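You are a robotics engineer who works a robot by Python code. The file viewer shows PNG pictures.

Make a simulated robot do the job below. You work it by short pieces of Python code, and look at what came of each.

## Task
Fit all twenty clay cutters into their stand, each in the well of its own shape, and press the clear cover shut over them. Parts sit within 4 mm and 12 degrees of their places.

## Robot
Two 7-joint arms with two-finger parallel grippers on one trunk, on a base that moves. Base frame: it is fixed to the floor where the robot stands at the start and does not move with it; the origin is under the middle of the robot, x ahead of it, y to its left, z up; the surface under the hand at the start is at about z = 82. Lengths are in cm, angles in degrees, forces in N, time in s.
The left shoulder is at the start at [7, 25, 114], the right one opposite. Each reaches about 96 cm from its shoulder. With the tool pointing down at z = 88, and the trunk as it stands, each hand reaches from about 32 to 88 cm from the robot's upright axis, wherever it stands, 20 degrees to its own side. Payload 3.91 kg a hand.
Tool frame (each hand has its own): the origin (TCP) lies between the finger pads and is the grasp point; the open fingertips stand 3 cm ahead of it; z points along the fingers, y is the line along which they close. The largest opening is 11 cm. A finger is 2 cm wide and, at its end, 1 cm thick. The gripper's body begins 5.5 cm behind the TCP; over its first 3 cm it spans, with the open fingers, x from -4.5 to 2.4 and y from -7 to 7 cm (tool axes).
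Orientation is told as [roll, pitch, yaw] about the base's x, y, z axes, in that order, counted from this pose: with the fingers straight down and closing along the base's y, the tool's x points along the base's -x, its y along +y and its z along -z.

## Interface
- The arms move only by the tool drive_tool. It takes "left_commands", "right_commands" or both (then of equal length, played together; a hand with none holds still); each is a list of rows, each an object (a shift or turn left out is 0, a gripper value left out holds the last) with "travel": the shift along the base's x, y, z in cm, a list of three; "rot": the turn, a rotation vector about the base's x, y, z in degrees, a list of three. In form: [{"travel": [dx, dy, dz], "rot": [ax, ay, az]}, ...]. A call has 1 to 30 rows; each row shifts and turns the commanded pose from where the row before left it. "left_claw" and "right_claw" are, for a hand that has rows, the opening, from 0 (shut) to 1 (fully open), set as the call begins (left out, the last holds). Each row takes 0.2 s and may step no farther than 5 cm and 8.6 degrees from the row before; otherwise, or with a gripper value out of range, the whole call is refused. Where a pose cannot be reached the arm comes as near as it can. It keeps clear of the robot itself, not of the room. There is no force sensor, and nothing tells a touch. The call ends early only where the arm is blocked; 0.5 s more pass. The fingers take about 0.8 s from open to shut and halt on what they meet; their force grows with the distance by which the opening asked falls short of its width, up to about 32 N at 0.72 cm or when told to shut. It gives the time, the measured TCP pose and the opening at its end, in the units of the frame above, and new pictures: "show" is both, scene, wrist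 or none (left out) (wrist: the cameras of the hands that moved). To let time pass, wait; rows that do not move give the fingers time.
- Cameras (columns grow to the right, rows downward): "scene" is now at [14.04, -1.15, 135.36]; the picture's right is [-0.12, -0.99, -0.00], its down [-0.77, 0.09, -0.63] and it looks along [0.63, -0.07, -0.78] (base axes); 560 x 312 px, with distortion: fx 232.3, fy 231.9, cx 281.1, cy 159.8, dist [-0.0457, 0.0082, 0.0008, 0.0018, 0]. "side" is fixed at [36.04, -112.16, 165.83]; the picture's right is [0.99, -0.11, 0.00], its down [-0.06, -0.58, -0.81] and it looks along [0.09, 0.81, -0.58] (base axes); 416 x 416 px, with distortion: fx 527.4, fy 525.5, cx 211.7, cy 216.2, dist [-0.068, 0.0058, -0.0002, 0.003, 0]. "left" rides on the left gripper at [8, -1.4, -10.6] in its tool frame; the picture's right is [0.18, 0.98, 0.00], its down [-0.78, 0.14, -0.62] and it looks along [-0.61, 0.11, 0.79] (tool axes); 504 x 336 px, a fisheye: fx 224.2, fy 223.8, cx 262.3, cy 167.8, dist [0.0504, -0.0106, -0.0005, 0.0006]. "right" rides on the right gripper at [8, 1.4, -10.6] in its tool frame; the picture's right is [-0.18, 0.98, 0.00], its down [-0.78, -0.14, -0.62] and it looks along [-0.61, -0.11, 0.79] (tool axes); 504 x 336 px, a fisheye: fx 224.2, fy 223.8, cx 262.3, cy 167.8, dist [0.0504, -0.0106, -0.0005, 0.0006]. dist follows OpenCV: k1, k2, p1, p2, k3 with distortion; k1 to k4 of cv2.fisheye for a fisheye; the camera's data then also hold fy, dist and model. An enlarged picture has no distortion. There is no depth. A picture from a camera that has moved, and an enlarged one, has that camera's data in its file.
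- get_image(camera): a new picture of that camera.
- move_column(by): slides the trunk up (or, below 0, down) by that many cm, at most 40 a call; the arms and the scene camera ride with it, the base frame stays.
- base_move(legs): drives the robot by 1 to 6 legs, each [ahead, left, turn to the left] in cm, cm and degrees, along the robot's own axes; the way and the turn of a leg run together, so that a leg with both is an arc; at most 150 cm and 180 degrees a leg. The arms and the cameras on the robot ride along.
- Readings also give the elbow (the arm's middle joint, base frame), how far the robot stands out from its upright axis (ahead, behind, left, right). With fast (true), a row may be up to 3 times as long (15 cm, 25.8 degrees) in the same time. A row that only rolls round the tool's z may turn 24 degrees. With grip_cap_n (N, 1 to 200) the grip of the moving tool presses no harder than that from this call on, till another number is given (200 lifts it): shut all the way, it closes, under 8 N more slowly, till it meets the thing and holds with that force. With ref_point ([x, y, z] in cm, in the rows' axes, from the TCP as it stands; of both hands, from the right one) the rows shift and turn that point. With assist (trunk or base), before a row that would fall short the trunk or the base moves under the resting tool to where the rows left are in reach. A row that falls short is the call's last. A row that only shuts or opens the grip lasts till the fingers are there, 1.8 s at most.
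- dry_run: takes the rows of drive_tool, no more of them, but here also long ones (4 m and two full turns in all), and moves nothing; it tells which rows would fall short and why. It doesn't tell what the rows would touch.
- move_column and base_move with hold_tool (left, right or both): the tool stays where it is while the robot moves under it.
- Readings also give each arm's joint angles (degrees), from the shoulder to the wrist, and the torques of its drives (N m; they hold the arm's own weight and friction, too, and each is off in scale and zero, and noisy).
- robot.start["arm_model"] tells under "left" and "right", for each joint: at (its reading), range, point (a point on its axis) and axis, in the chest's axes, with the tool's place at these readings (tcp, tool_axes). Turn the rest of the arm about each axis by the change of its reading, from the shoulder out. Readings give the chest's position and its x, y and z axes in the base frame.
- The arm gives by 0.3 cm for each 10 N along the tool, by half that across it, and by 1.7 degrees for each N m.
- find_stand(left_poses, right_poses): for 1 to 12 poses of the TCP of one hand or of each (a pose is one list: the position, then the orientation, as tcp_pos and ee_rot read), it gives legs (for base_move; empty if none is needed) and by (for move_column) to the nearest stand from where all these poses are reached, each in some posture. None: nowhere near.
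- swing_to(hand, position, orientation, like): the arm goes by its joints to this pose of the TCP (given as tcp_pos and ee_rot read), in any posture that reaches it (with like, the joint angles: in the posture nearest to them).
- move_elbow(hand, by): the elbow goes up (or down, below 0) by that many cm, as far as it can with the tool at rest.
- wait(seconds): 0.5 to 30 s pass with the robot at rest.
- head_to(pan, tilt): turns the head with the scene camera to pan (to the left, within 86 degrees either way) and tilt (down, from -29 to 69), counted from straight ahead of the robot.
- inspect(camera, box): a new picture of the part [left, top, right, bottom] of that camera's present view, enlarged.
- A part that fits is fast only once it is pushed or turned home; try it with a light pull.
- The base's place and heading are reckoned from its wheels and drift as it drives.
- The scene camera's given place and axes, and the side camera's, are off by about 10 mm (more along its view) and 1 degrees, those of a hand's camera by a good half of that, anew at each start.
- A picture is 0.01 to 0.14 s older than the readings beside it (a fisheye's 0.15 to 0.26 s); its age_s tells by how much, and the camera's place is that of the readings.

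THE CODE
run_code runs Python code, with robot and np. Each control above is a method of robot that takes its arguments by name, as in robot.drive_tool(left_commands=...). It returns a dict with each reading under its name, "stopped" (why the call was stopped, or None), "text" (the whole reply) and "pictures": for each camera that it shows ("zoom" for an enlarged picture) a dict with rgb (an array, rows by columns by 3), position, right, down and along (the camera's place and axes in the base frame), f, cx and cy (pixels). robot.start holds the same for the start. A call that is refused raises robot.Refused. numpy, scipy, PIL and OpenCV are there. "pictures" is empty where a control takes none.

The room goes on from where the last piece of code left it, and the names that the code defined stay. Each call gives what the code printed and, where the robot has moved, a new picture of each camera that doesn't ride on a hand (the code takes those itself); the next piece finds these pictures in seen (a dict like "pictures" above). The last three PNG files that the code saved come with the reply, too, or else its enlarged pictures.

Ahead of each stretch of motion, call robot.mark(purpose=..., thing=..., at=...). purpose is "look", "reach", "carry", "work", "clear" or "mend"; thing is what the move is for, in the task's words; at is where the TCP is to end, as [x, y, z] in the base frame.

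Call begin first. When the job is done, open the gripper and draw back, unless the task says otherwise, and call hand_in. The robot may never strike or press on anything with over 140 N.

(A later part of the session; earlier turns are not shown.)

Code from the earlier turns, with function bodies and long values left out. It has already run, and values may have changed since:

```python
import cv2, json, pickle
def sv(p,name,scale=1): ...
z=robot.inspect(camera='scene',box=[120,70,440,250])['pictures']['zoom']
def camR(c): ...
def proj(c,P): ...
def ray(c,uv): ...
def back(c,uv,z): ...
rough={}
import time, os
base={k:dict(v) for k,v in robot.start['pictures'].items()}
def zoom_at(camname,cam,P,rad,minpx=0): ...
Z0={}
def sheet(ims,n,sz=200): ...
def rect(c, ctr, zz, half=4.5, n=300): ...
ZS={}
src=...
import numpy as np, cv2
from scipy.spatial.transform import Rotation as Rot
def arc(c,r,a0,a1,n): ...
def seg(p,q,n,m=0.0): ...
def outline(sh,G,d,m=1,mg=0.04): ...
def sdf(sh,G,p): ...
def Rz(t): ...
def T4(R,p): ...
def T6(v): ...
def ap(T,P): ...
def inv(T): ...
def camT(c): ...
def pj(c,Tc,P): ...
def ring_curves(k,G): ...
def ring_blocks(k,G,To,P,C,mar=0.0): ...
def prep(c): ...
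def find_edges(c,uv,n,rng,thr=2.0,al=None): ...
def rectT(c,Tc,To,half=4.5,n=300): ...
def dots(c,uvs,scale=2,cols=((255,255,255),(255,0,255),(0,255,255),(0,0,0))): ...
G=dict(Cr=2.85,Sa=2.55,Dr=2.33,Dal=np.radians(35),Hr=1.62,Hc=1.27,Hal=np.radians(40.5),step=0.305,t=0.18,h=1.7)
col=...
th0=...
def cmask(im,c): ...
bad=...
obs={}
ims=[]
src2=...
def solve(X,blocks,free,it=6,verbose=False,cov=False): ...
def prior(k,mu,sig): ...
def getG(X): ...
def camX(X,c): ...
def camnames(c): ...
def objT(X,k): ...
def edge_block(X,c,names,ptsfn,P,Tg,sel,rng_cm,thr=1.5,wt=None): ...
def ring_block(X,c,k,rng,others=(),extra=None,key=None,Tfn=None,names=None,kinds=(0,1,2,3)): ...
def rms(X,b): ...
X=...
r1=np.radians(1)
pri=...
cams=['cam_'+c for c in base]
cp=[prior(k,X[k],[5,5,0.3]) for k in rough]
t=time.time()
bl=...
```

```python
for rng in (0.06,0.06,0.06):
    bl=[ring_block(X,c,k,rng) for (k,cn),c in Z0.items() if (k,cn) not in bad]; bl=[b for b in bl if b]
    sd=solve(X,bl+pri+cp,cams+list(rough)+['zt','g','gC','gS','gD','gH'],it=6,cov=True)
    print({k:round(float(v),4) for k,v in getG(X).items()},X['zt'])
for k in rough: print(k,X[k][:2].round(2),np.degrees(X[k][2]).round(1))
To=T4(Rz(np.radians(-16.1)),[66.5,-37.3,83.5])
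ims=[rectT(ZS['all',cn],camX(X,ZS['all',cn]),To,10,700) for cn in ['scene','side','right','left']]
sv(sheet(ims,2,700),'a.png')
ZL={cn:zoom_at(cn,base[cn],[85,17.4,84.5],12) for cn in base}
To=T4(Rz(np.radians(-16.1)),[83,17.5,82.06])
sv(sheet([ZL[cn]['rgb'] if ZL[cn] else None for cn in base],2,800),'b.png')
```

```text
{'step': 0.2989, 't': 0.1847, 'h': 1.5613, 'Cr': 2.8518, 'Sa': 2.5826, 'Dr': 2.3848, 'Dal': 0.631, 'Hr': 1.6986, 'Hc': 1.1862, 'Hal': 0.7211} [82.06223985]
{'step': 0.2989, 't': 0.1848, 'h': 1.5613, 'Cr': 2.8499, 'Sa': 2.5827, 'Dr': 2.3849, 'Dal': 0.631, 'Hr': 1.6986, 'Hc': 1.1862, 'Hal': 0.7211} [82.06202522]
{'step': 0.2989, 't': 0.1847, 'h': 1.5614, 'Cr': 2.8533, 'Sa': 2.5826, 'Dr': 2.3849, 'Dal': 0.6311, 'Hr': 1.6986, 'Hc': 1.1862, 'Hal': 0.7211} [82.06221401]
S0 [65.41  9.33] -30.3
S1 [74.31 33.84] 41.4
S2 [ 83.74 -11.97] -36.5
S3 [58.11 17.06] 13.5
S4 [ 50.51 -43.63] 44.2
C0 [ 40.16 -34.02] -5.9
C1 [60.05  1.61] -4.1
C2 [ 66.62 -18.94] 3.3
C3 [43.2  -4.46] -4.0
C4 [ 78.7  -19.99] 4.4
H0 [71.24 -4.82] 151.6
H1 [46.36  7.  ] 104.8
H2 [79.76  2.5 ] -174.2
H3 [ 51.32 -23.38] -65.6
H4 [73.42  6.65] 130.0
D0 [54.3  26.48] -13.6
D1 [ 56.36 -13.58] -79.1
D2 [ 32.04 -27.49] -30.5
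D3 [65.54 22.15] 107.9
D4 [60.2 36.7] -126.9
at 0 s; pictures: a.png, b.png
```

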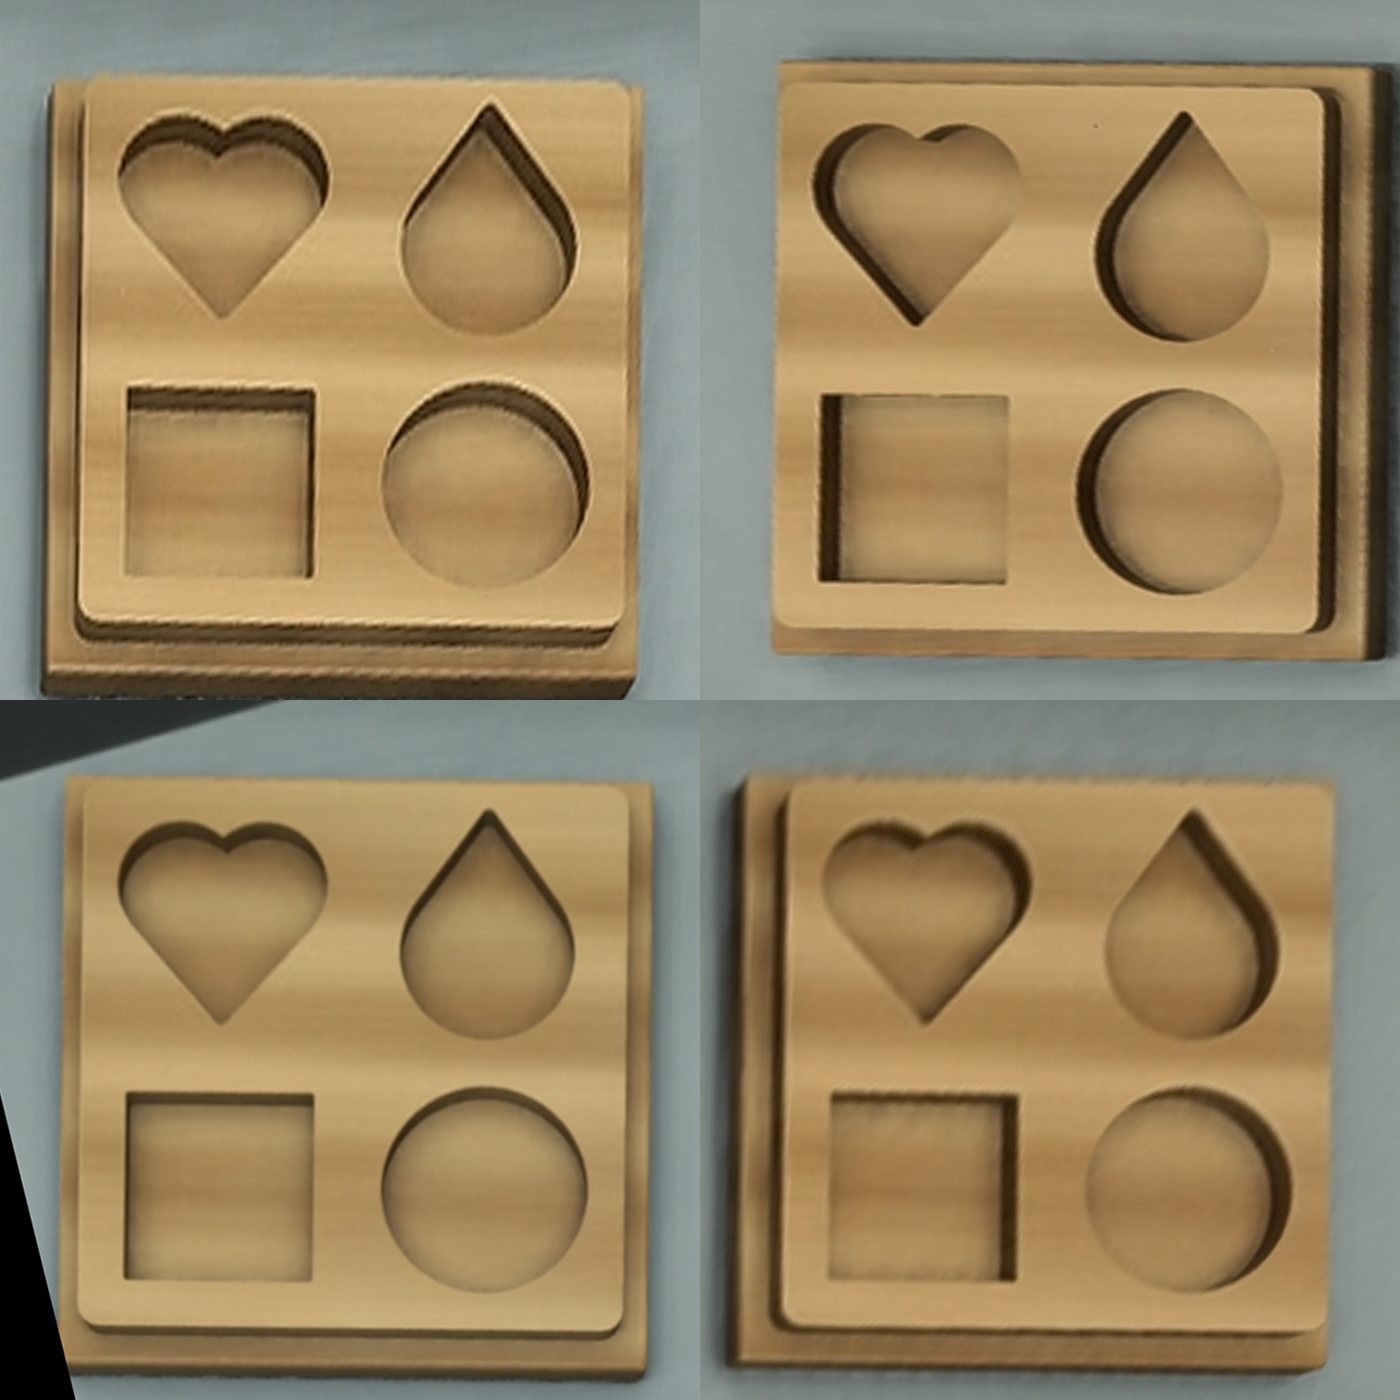

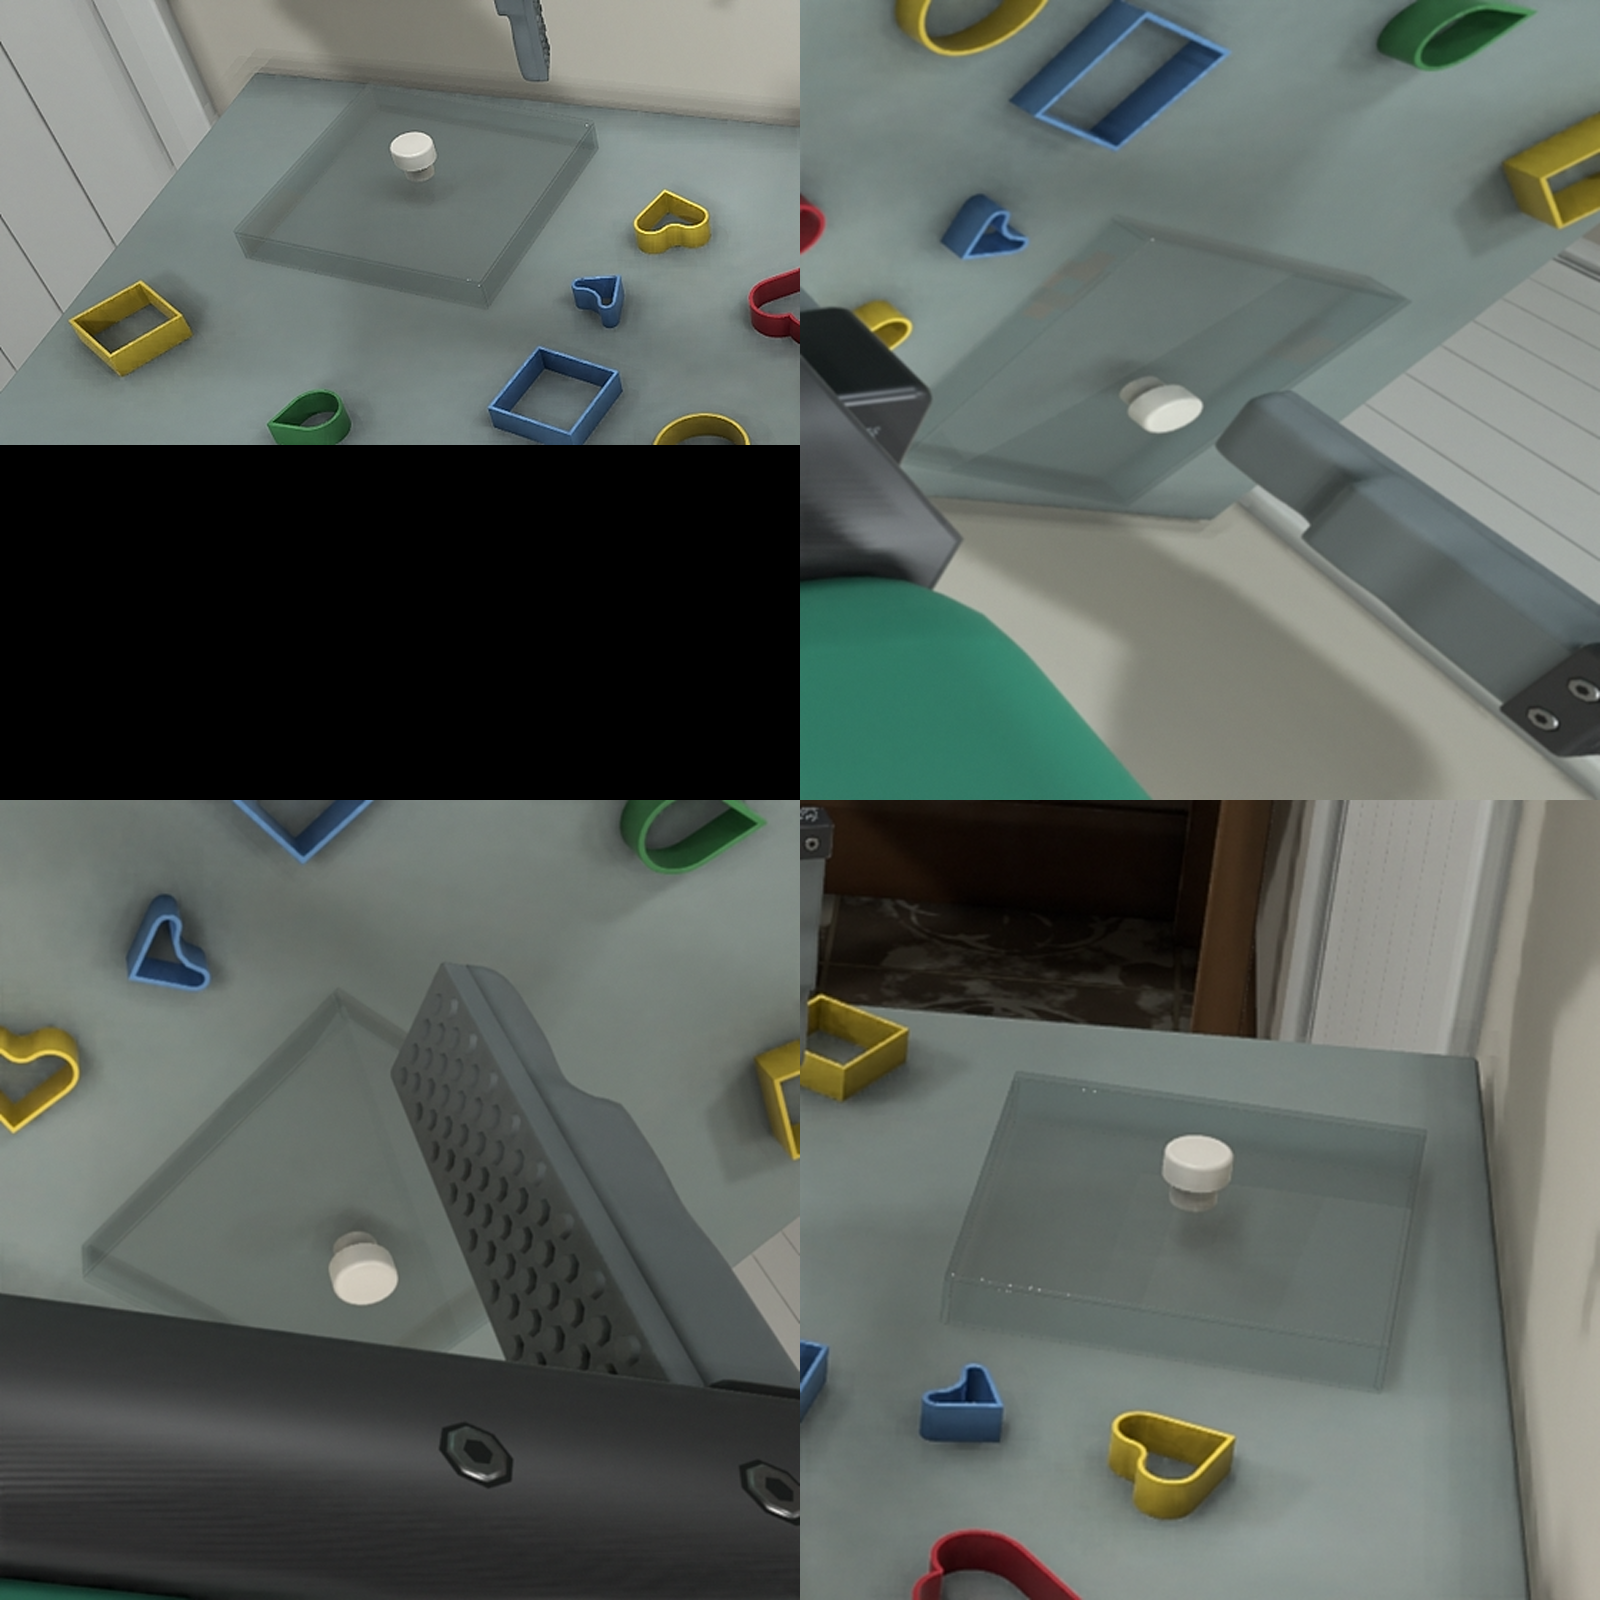

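```python
src3=r'''
def standT(X):
    v=X['st']; return T4(Rz(v[2]),[v[0],v[1],X['zt'][0]+X['sg'][0]])
# sg: plate top over table, well depth, well play, plate half x, half y, corner r, step down to the plinth
def wellT(X,sh,dz=None):
    w=X['w'+sh]; return standT(X)@T4(np.eye(3),[w[0],w[1],-X['sg'][1] if dz is None else dz])
def well_curves(X,sh):
    P,N=outline(sh,getG(X),-X['sg'][2])
    if sh=='H':
        keep=np.r_[np.arange(2,58)]; P=P[keep]; N=N[keep]
    P=P+X['w'+sh]; n=len(P); z0=np.zeros(n)
    return (np.r_[np.c_[P,z0],np.c_[P,z0-X['sg'][1]]],np.tile(np.c_[-N[:,1],N[:,0],z0],(2,1)),np.tile(np.c_[-N,z0],(2,1)),np.r_[z0,z0+1])
def plate_curves(X):
    a,b,r,dz=X['sg'][3:7]
    parts=[seg((a,-b+r),(a,b-r),40),seg((a-r,b),(-a+r,b),40),seg((-a,b-r),(-a,-b+r),40),seg((-a+r,-b),(a-r,-b),40)]
    for i,(sx,sy) in enumerate([(1,1),(-1,1),(-1,-1),(1,-1)]): parts.append(arc((sx*(a-r),sy*(b-r)),r,i*np.pi/2,(i+1)*np.pi/2,4))
    P=np.vstack([p[0] for p in parts]); N=np.vstack([p[1] for p in parts]); z0=np.zeros(len(P))
    return (np.r_[np.c_[P,z0],np.c_[P,z0-dz]],np.tile(np.c_[-N[:,1],N[:,0],z0],(2,1)),np.tile(np.c_[N,z0],(2,1)),np.r_[z0,z0+1])
def stand_blocks_ray(X,P,C,mar=0.03):
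    """points under the plate top, hidden by the plate"""
    Ti=inv(standT(X)); p=ap(Ti,P); c=ap(Ti,C[None])[0]; d=c-p; q=p+d*(-p[:,2]/d[:,2])[:,None]; G=getG(X)
    s=np.min([sdf(sh,G,q[:,:2]-X['w'+sh]) for sh in 'SCHD'],0)-X['sg'][2]
    return (p[:,2]<-0.01)&(s>-mar)&(np.abs(q[:,0])<X['sg'][3])&(np.abs(q[:,1])<X['sg'][4])
def stand_block(X,c,part,rng,others=(),extra=None,thr=1.0):
    cf=(lambda X:plate_curves(X)) if part=='P' else (lambda X:well_curves(X,part))
    T=standT(X); P,Tg,N,kind=cf(X); P=ap(T,P); Tg=Tg@T[:3,:3].T; N=N@T[:3,:3].T
    C=camX(X,c)[:3,3]; v=C-P; v/=np.linalg.norm(v,axis=1)[:,None]; fc=(N*v).sum(1)
    sel=((kind==0)&((fc>0.15)|(fc<-0.02)))|((kind==1)&(fc>0.2))
    if part!='P': sel&=~stand_blocks_ray(X,P,C,0.08)
    G=getG(X)
    for k2,T2 in others: sel&=~ring_blocks(k2,G,T2,P,C,0.08)
    if extra is not None: sel&=~extra(P,C)
    b=edge_block(X,c,['st','zt','sg']+([] if part=='P' else ['w'+part,'g'+part]),lambda X:ap(standT(X),cf(X)[0]),P,Tg,sel,rng,thr)
    if b: b[1].kind=kind[b[1].I]; b[1].k='w'+part
    return b
'''
open('vis3.py','w').write(src3); exec(src3)
for k in rough:
    if k[0]=='C': X[k][2]=0
cp=[prior(k,X[k],[5,5,1e-5 if k[0]=='C' else 0.3]) for k in rough]
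p=ap(T4(Rz(np.radians(-16.1)),[66.5,-37.3,83.5]),np.array([[-0.17,-0.11,0]]))[0]
X['st']=np.array([p[0],p[1],np.radians(-16.65)]); X['sg']=np.array([1.5,0.5,0.12,7.78,7.78,0.6,0.5])
X['wS']=np.array([-3.78,3.8]);X['wC']=np.array([-3.78,-3.78]);X['wH']=np.array([4.15,3.78]);X['wD']=np.array([2.95,-3.78])
stn=['st','sg','wS','wC','wH','wD']
for rng in (0.2,0.15,0.1,0.08,0.07):
    sb=[stand_block(X,c,n[1],rng) for (n,cn),c in ZS.items() if n!='all' and cn!='left']+[stand_block(X,c,'P',rng) for (n,cn),c in ZS.items() if cn!='left' and not(n=='all' and cn=='scene')]
    sb=[b for b in sb if b]
    solve(X,sb,stn,it=5)
    print(rng,[X[k].round(3) for k in stn],np.median([rms(X,b) for b in sb]))
for rng in (0.06,0.06):
    bl=[ring_block(X,c,k,rng) for (k,cn),c in Z0.items() if (k,cn) not in bad]; bl=[b for b in bl if b]
    sb=[stand_block(X,c,n[1],rng) for (n,cn),c in ZS.items() if n!='all' and cn!='left']+[stand_block(X,c,'P',rng) for (n,cn),c in ZS.items() if cn!='left' and not(n=='all' and cn=='scene')]
    sb=[b for b in sb if b]
    sd=solve(X,bl+sb+pri+cp,cams+list(rough)+['zt','g','gC','gS','gD','gH']+stn,it=5,cov=True)
print({k:round(float(v),4) for k,v in getG(X).items()},X['zt'],[X[k].round(3) for k in stn])
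print([(b[1].k,b[1].c['cam'],round(rms(X,b),3)) for b in sb])
sv(sheet([dots(b[1].c,[b[1].uv],1) for b in sb[:12]],3,450),'a.png')
for cn in ['scene','side']: sv(ZL[cn],cn+'.png',3)
```

```text
0.2 [array([ 66.255, -37.32 ,  -0.293]), array([1.573, 0.582, 0.11 , 7.774, 7.773, 0.655, 0.586]), array([-3.786,  3.786]), array([-3.787, -3.791]), array([4.116, 3.777]), array([ 2.987, -3.787])] 0.009589153188510453
0.15 [array([ 66.255, -37.319,  -0.293]), array([1.574, 0.584, 0.109, 7.773, 7.773, 0.65 , 0.587]), array([-3.785,  3.786]), array([-3.788, -3.79 ]), array([4.116, 3.776]), array([ 2.987, -3.787])] 0.010631940942096933
0.1 [array([ 66.255, -37.319,  -0.293]), array([1.573, 0.583, 0.109, 7.773, 7.774, 0.65 , 0.586]), array([-3.785,  3.786]), array([-3.787, -3.79 ]), array([4.116, 3.776]), array([ 2.987, -3.787])] 0.009620423118433006
0.08 [array([ 66.255, -37.319,  -0.293]), array([1.573, 0.583, 0.109, 7.773, 7.774, 0.65 , 0.586]), array([-3.785,  3.786]), array([-3.787, -3.79 ]), array([4.117, 3.776]), array([ 2.987, -3.787])] 0.009092169526657425
0.07 [array([ 66.255, -37.319,  -0.293]), array([1.573, 0.583, 0.109, 7.772, 7.773, 0.651, 0.586]), array([-3.784,  3.786]), array([-3.787, -3.79 ]), array([4.117, 3.776]), array([ 2.988, -3.787])] 0.009312343110269954
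{'step': 0.2989, 't': 0.1842, 'h': 1.5617, 'Cr': 2.833, 'Sa': 2.5824, 'Dr': 2.3847, 'Dal': 0.6314, 'Hr': 1.6988, 'Hc': 1.1857, 'Hal': 0.722} [82.06160633] [array([ 66.261, -37.327,  -0.293]), array([1.574, 0.585, 0.116, 7.773, 7.774, 0.645, 0.586]), array([-3.784,  3.786]), array([-3.783, -3.785]), array([4.119, 3.776]), array([ 2.987, -3.788])]
[('wS', 'scene', 0.007), ('wC', 'scene', 0.007), ('wH', 'scene', 0.015), ('wD', 'scene', 0.003), ('wS', 'side', 0.004), ('wC', 'side', 0.005), ('wH', 'side', 0.005), ('wD', 'side', 0.007), ('wS', 'right', 0.004), ('wC', 'right', 0.005), ('wH', 'right', 0.008), ('wD', 'right', 0.004), ('wP', 'scene', 0.01), ('wP', 'scene', 0.006), ('wP', 'scene', 0.015), ('wP', 'scene', 0.008), ('wP', 'side', 0.014), ('wP', 'side', 0.011), ('wP', 'side', 0.003), ('wP', 'side', 0.004), ('wP', 'side', 0.007), ('wP', 'right', 0.02), ('wP', 'right', 0.006), ('wP', 'right', 0.007), ('wP', 'right', 0.012), ('wP', 'right', 0.006)]
at 0 s; pictures: a.png, scene.png, side.png
```

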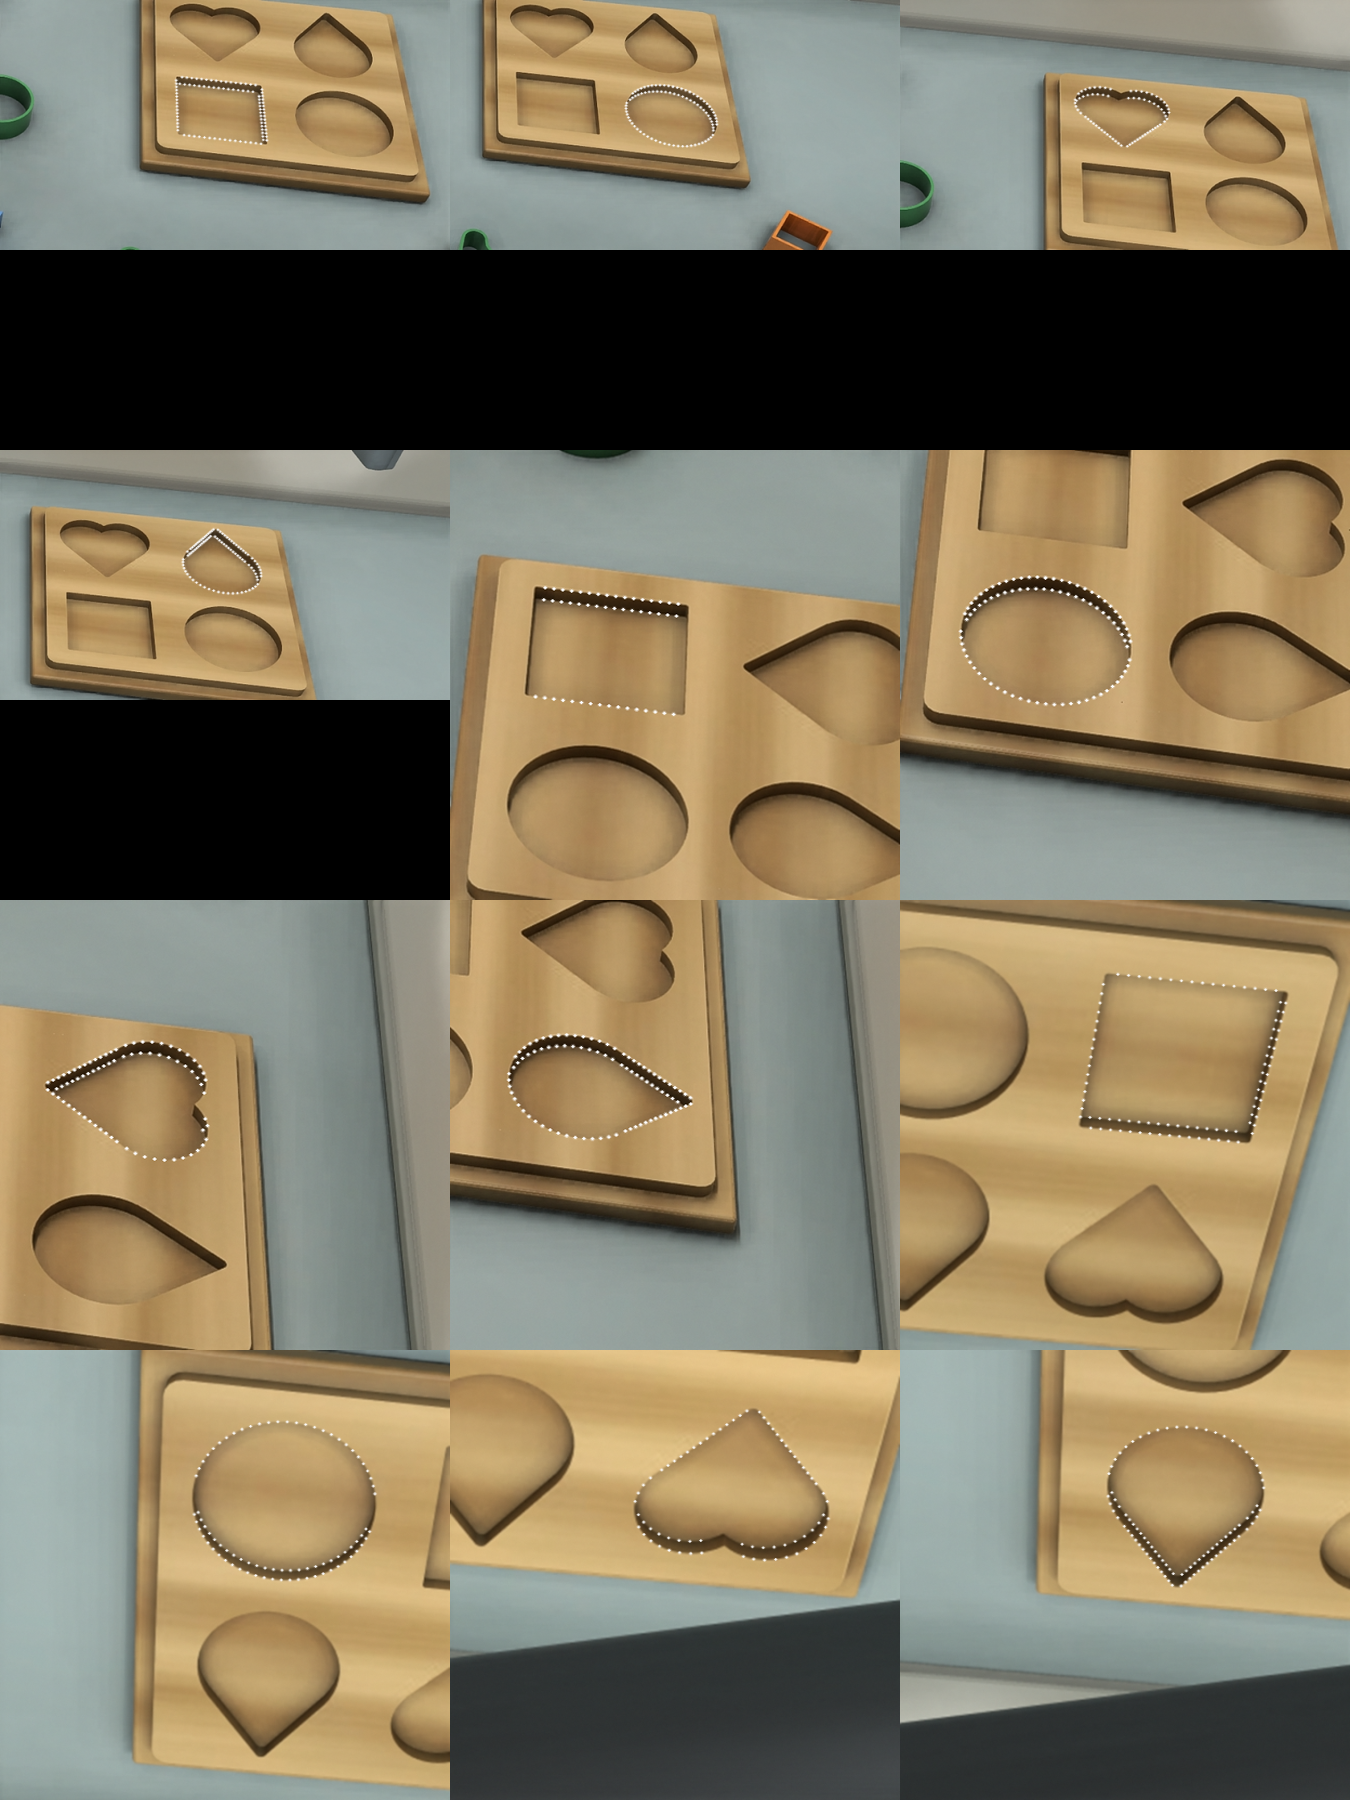

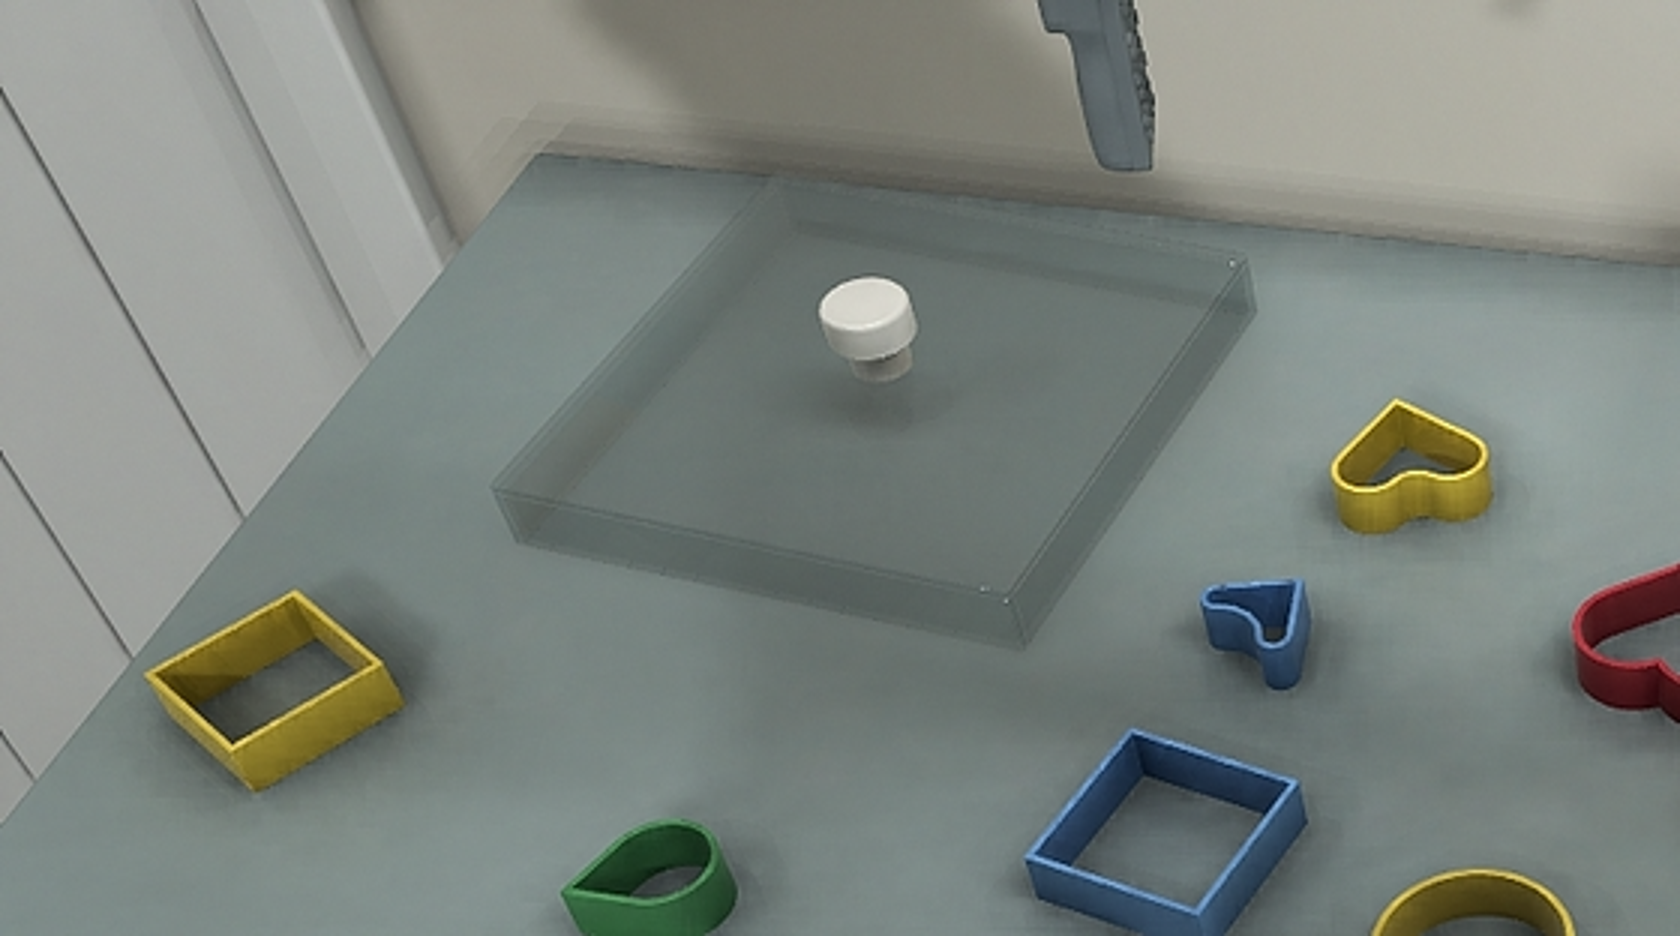

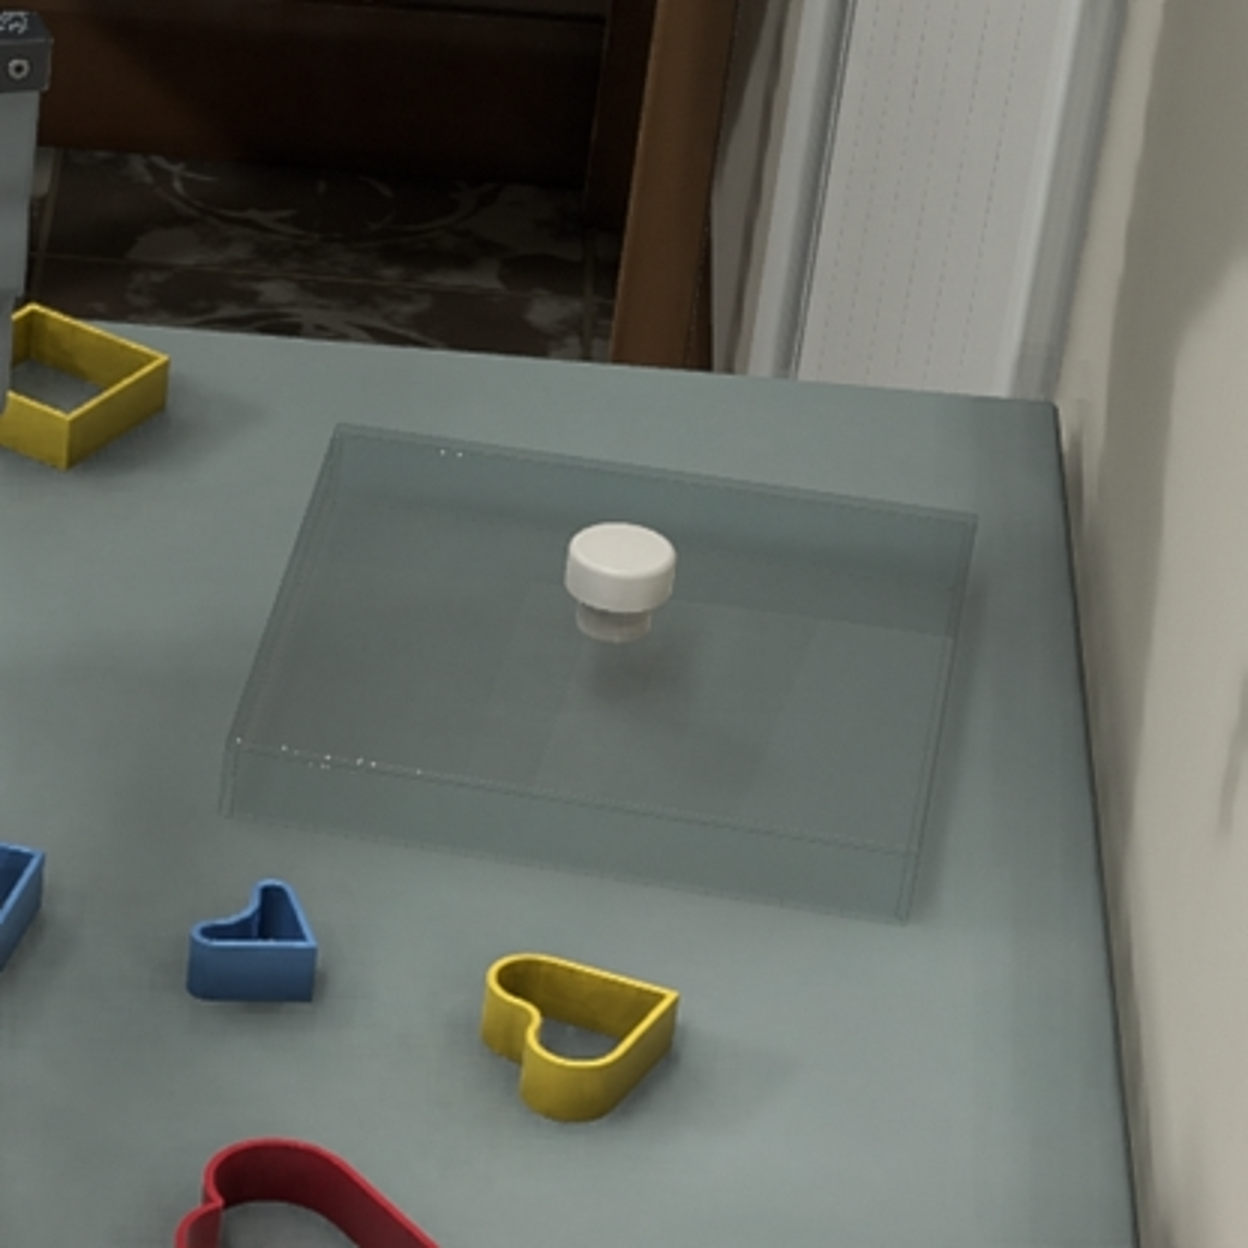

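```python
def backX(c,uv,z):
    Tc=camX(X,c); uv=np.atleast_2d(np.array(uv,float)); d=np.c_[(uv[:,0]-c['cx'])/c['f'],(uv[:,1]-c['cy'])/c['f'],np.ones(len(uv))]@Tc[:3,:3].T
    return Tc[:3,3]+d*((z-Tc[2,3])/d[:,2])[:,None]
def tri(*a):
    A=np.zeros((3,3));b=np.zeros(3); L=[]
    for c,uv in a:
        o=camX(X,c)[:3,3]; d=backX(c,uv,0)[0]-o; d/=np.linalg.norm(d); M=np.eye(3)-np.outer(d,d); A+=M;b+=M@o; L.append((M,o))
    p=np.linalg.solve(A,b); return p,max(np.linalg.norm(M@(p-o)) for M,o in L)
u=lambda x,y:((x+.5)/3-.5,(y+.5)/3-.5)
sc,si=ZL['scene'],ZL['side']
for a,b in [((493,488),(337,424)),((1006,598),(228,740)),((1249,255),(921,850)),((770,178),(978,515)),((1022,650),(219,814)),((1257,312),(908,924)),((865,300),(621,548)),((880,363),(613,622)),((537,153),(1055,402))]:
    p,e=tri((sc,u(*a)),(si,u(*b))); print(p.round(2),round(e,2))
print(np.linalg.norm(np.diff(backX(si,[u(566,570),u(676,575)],86),axis=0)),np.linalg.norm(np.diff(backX(si,[u(576,620),u(652,622)],84.2),axis=0)))
print('back edge',backX(si,[u(1055,402),u(1140,1245)],82.06).round(2))
z['cam']='scene'
E=backX(z,np.array([(0,443),(1119,623),(218,38),(1119,127)])/2,82.06); print(E.round(2))
d=E[3]-E[2]; print(np.degrees(np.arctan2(d[1],d[0]))+90); d=E[1]-E[0]; print(np.degrees(np.arctan2(d[1],d[0]))+90)
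print(robot.find_stand(left_poses=[[68,-42,87,0,0,-16],[74.3,33.8,86,0,0,41],[83.7,-12,86,0,0,-36],[84,17,88,0,0,-22],[32,-27.5,86,0,0,-30]]))
zz=robot.inspect(camera='side',box=[180,0,320,180])['pictures']['zoom']; sv(zz,'a.png',2.5)
zz=robot.inspect(camera='side',box=[0,216,200,416])['pictures']['zoom']; sv(zz,'b.png',2)
zz=robot.inspect(camera='scene',box=[120,190,440,312])['pictures']['zoom']; sv(zz,'c.png',2)
```

```text
[80.71 28.57 84.16] 0.03
[74.12 13.71 84.13] 0.08
[89.07  6.96 84.21] 0.03
[95.87 22.38 83.9 ] 0.05
[74.11 13.68 82.11] 0.01
[89.12  7.04 82.08] 0.02
[84.82 17.73 86.51] 0.04
[84.94 17.91 84.25] 0.02
[101.42  31.24  81.98] 0.01
2.6664145232369414 1.868508697624021
back edge [[101.35  31.09  82.06]
 [ 90.04  -5.83  82.06]]
[[ 47.56  39.21  82.06]
 [ 24.75 -37.66  82.06]
 [100.88  30.99  82.06]
 [ 71.56 -64.97  82.06]]
-16.99262667587101
-16.52614287112874
{'stopped': None, 'text': 'legs: [[0.0, -7.5, 0.0], [0.0, 0.0, -60.0]]\nby: 0.0', 'legs': [[0.0, -7.5, 0.0], [0.0, 0.0, -60.0]], 'by': 0.0, 'pictures': {}}
at 0 s; pictures: scene, side, a.png, b.png, c.png
```

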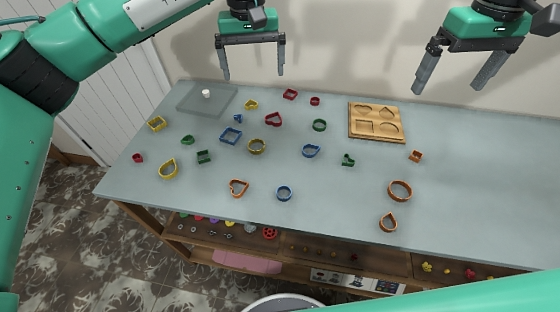

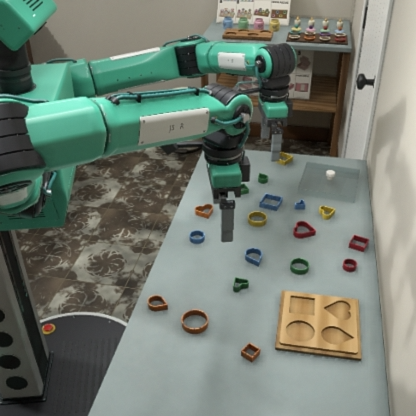

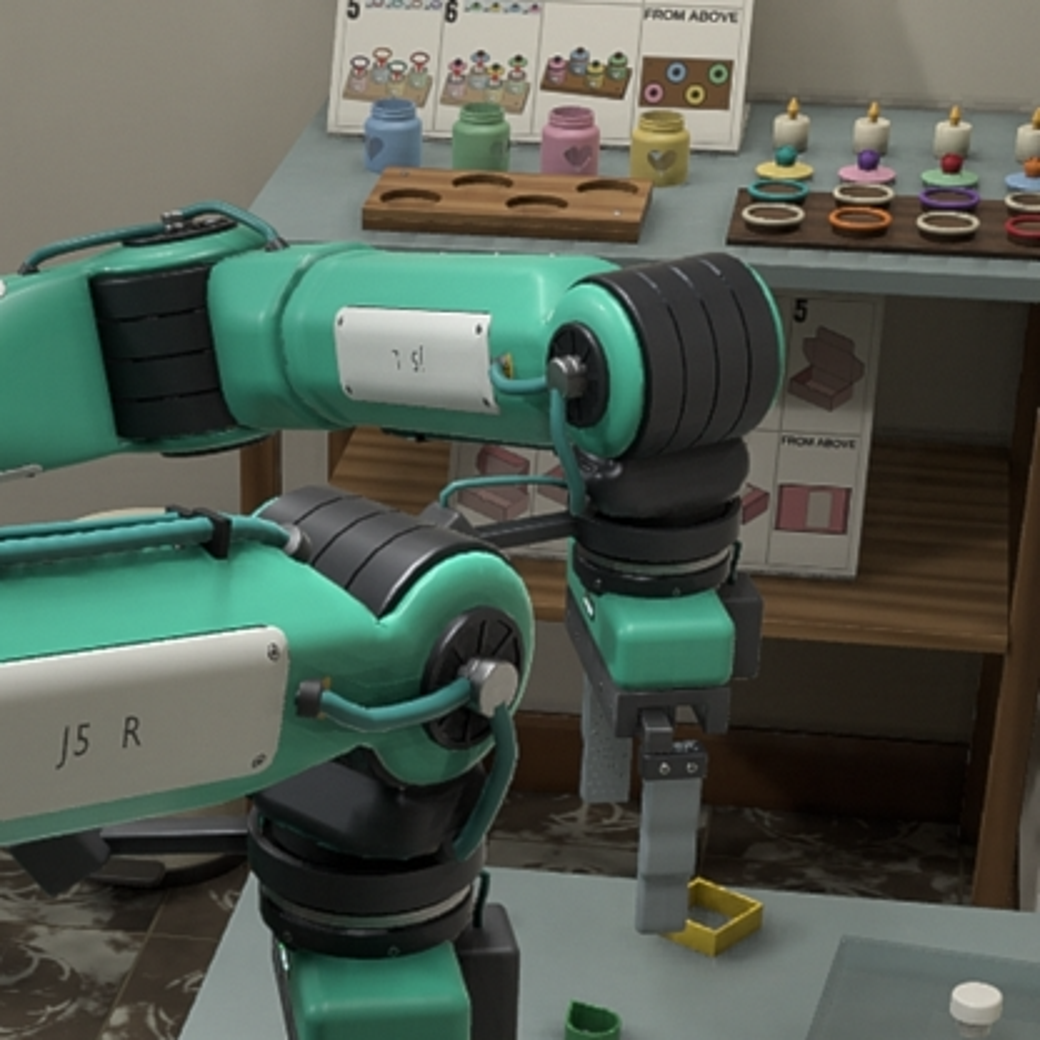

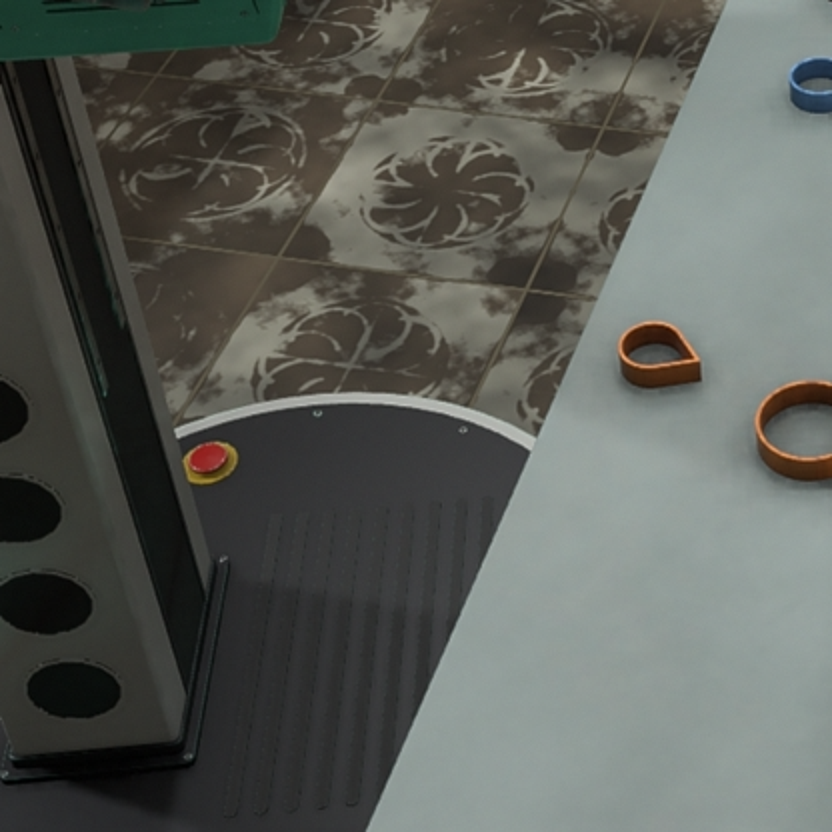

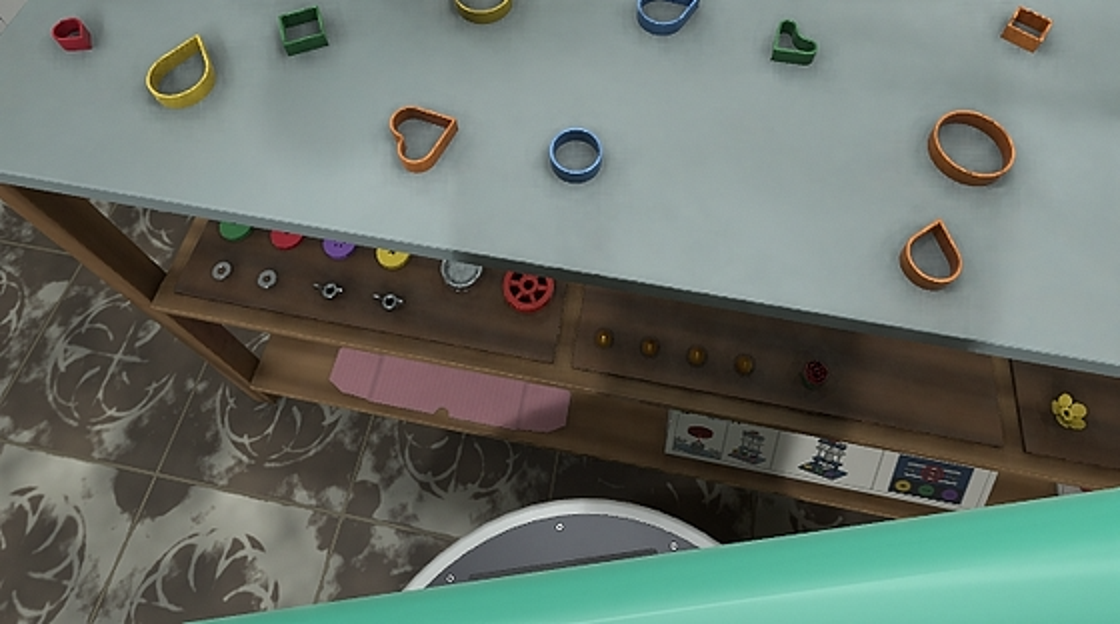

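```python
def toolR(rpy): return Rot.from_euler('xyz',rpy,degrees=True).as_matrix()@np.diag([-1.,1,-1])
def toolT(r,h='right'): return T4(toolR(r[h+'_ee_rot']),r[h+'_tcp_pos'])
T0r=toolT(robot.start); print((inv(T0r)@camT(base['right'])).round(4))
Tt=T4(Rz(np.radians(-16.8)),[0,0,0])   # table axes n,t
F={}
for nm,box in [('r1',[110,115,210,215]),('r2',[320,90,420,190])]:
    F[nm]=robot.inspect(camera='right',box=box)['pictures']['zoom']; F[nm]['cam']='right'
F['side']=robot.inspect(camera='side',box=[192,176,262,246])['pictures']['zoom']; F['side']['cam']='side'
F['scene']=robot.inspect(camera='scene',box=[405,30,525,100])['pictures']['zoom']; F['scene']['cam']='scene'
def finger_pts(w):
    P=[]
    for s in(-1,1):
        for x in(-1,1): P+= [[x,s*w/2,zz] for zz in np.arange(-2,3.01,.25)]
        P+=[[x,s*w/2,3] for x in np.arange(-1,1.01,.25)]+[[x,s*(w/2+1),3] for x in np.arange(-1,1.01,.25)]
    return np.array(P)
sv(sheet([dots(c,[pj(c,camX(X,c),ap(T0r,finger_pts(11)))],2,[(255,0,0)]) for c in F.values()],2,900),'a.png')
# wall: rectify onto upright planes
ws=robot.inspect(camera='scene',box=[250,0,560,130])['pictures']['zoom']; ws['cam']='scene'
wd=robot.inspect(camera='side',box=[250,100,416,416])['pictures']['zoom']; wd['cam']='side'
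wr=robot.inspect(camera='right',box=[0,150,180,330])['pictures']['zoom']; wr['cam']='right'
wl=robot.inspect(camera='left',box=[0,90,170,300])['pictures']['zoom']; wl['cam']='left'
def wallrect(c,n0):
    tt,zz=np.meshgrid(np.arange(50,-70,-0.125),np.arange(112,78,-0.125))
    uv=pj(c,camX(X,c),ap(Tt,np.c_[np.full(tt.size,n0),tt.ravel(),zz.ravel()])).astype(np.float32)
    im=cv2.remap(c['rgb'],uv[:,0].reshape(tt.shape),uv[:,1].reshape(tt.shape),cv2.INTER_CUBIC)
    return np.clip((im.astype(float)-100)*2.4,0,255).astype(np.uint8)
sv(np.vstack([wallrect(c,89) for c in (ws,wd,wr,wl)]),'b.png',1.4)
print(back(base['side'],[(230,48),(350,52)],82))
```

```text
[[-1.75700e-01 -7.75300e-01 -6.06700e-01  7.92100e+00]
 [ 9.84400e-01 -1.38400e-01 -1.08200e-01  1.38480e+00]
 [-1.00000e-04 -6.16200e-01  7.87600e-01 -1.06538e+01]
 [ 0.00000e+00  0.00000e+00  0.00000e+00  1.00000e+00]]
[[ 73.1973578  144.19334426  82.        ]
 [130.60679103 132.54414193  82.        ]]
at 0 s; pictures: a.png, b.png
```

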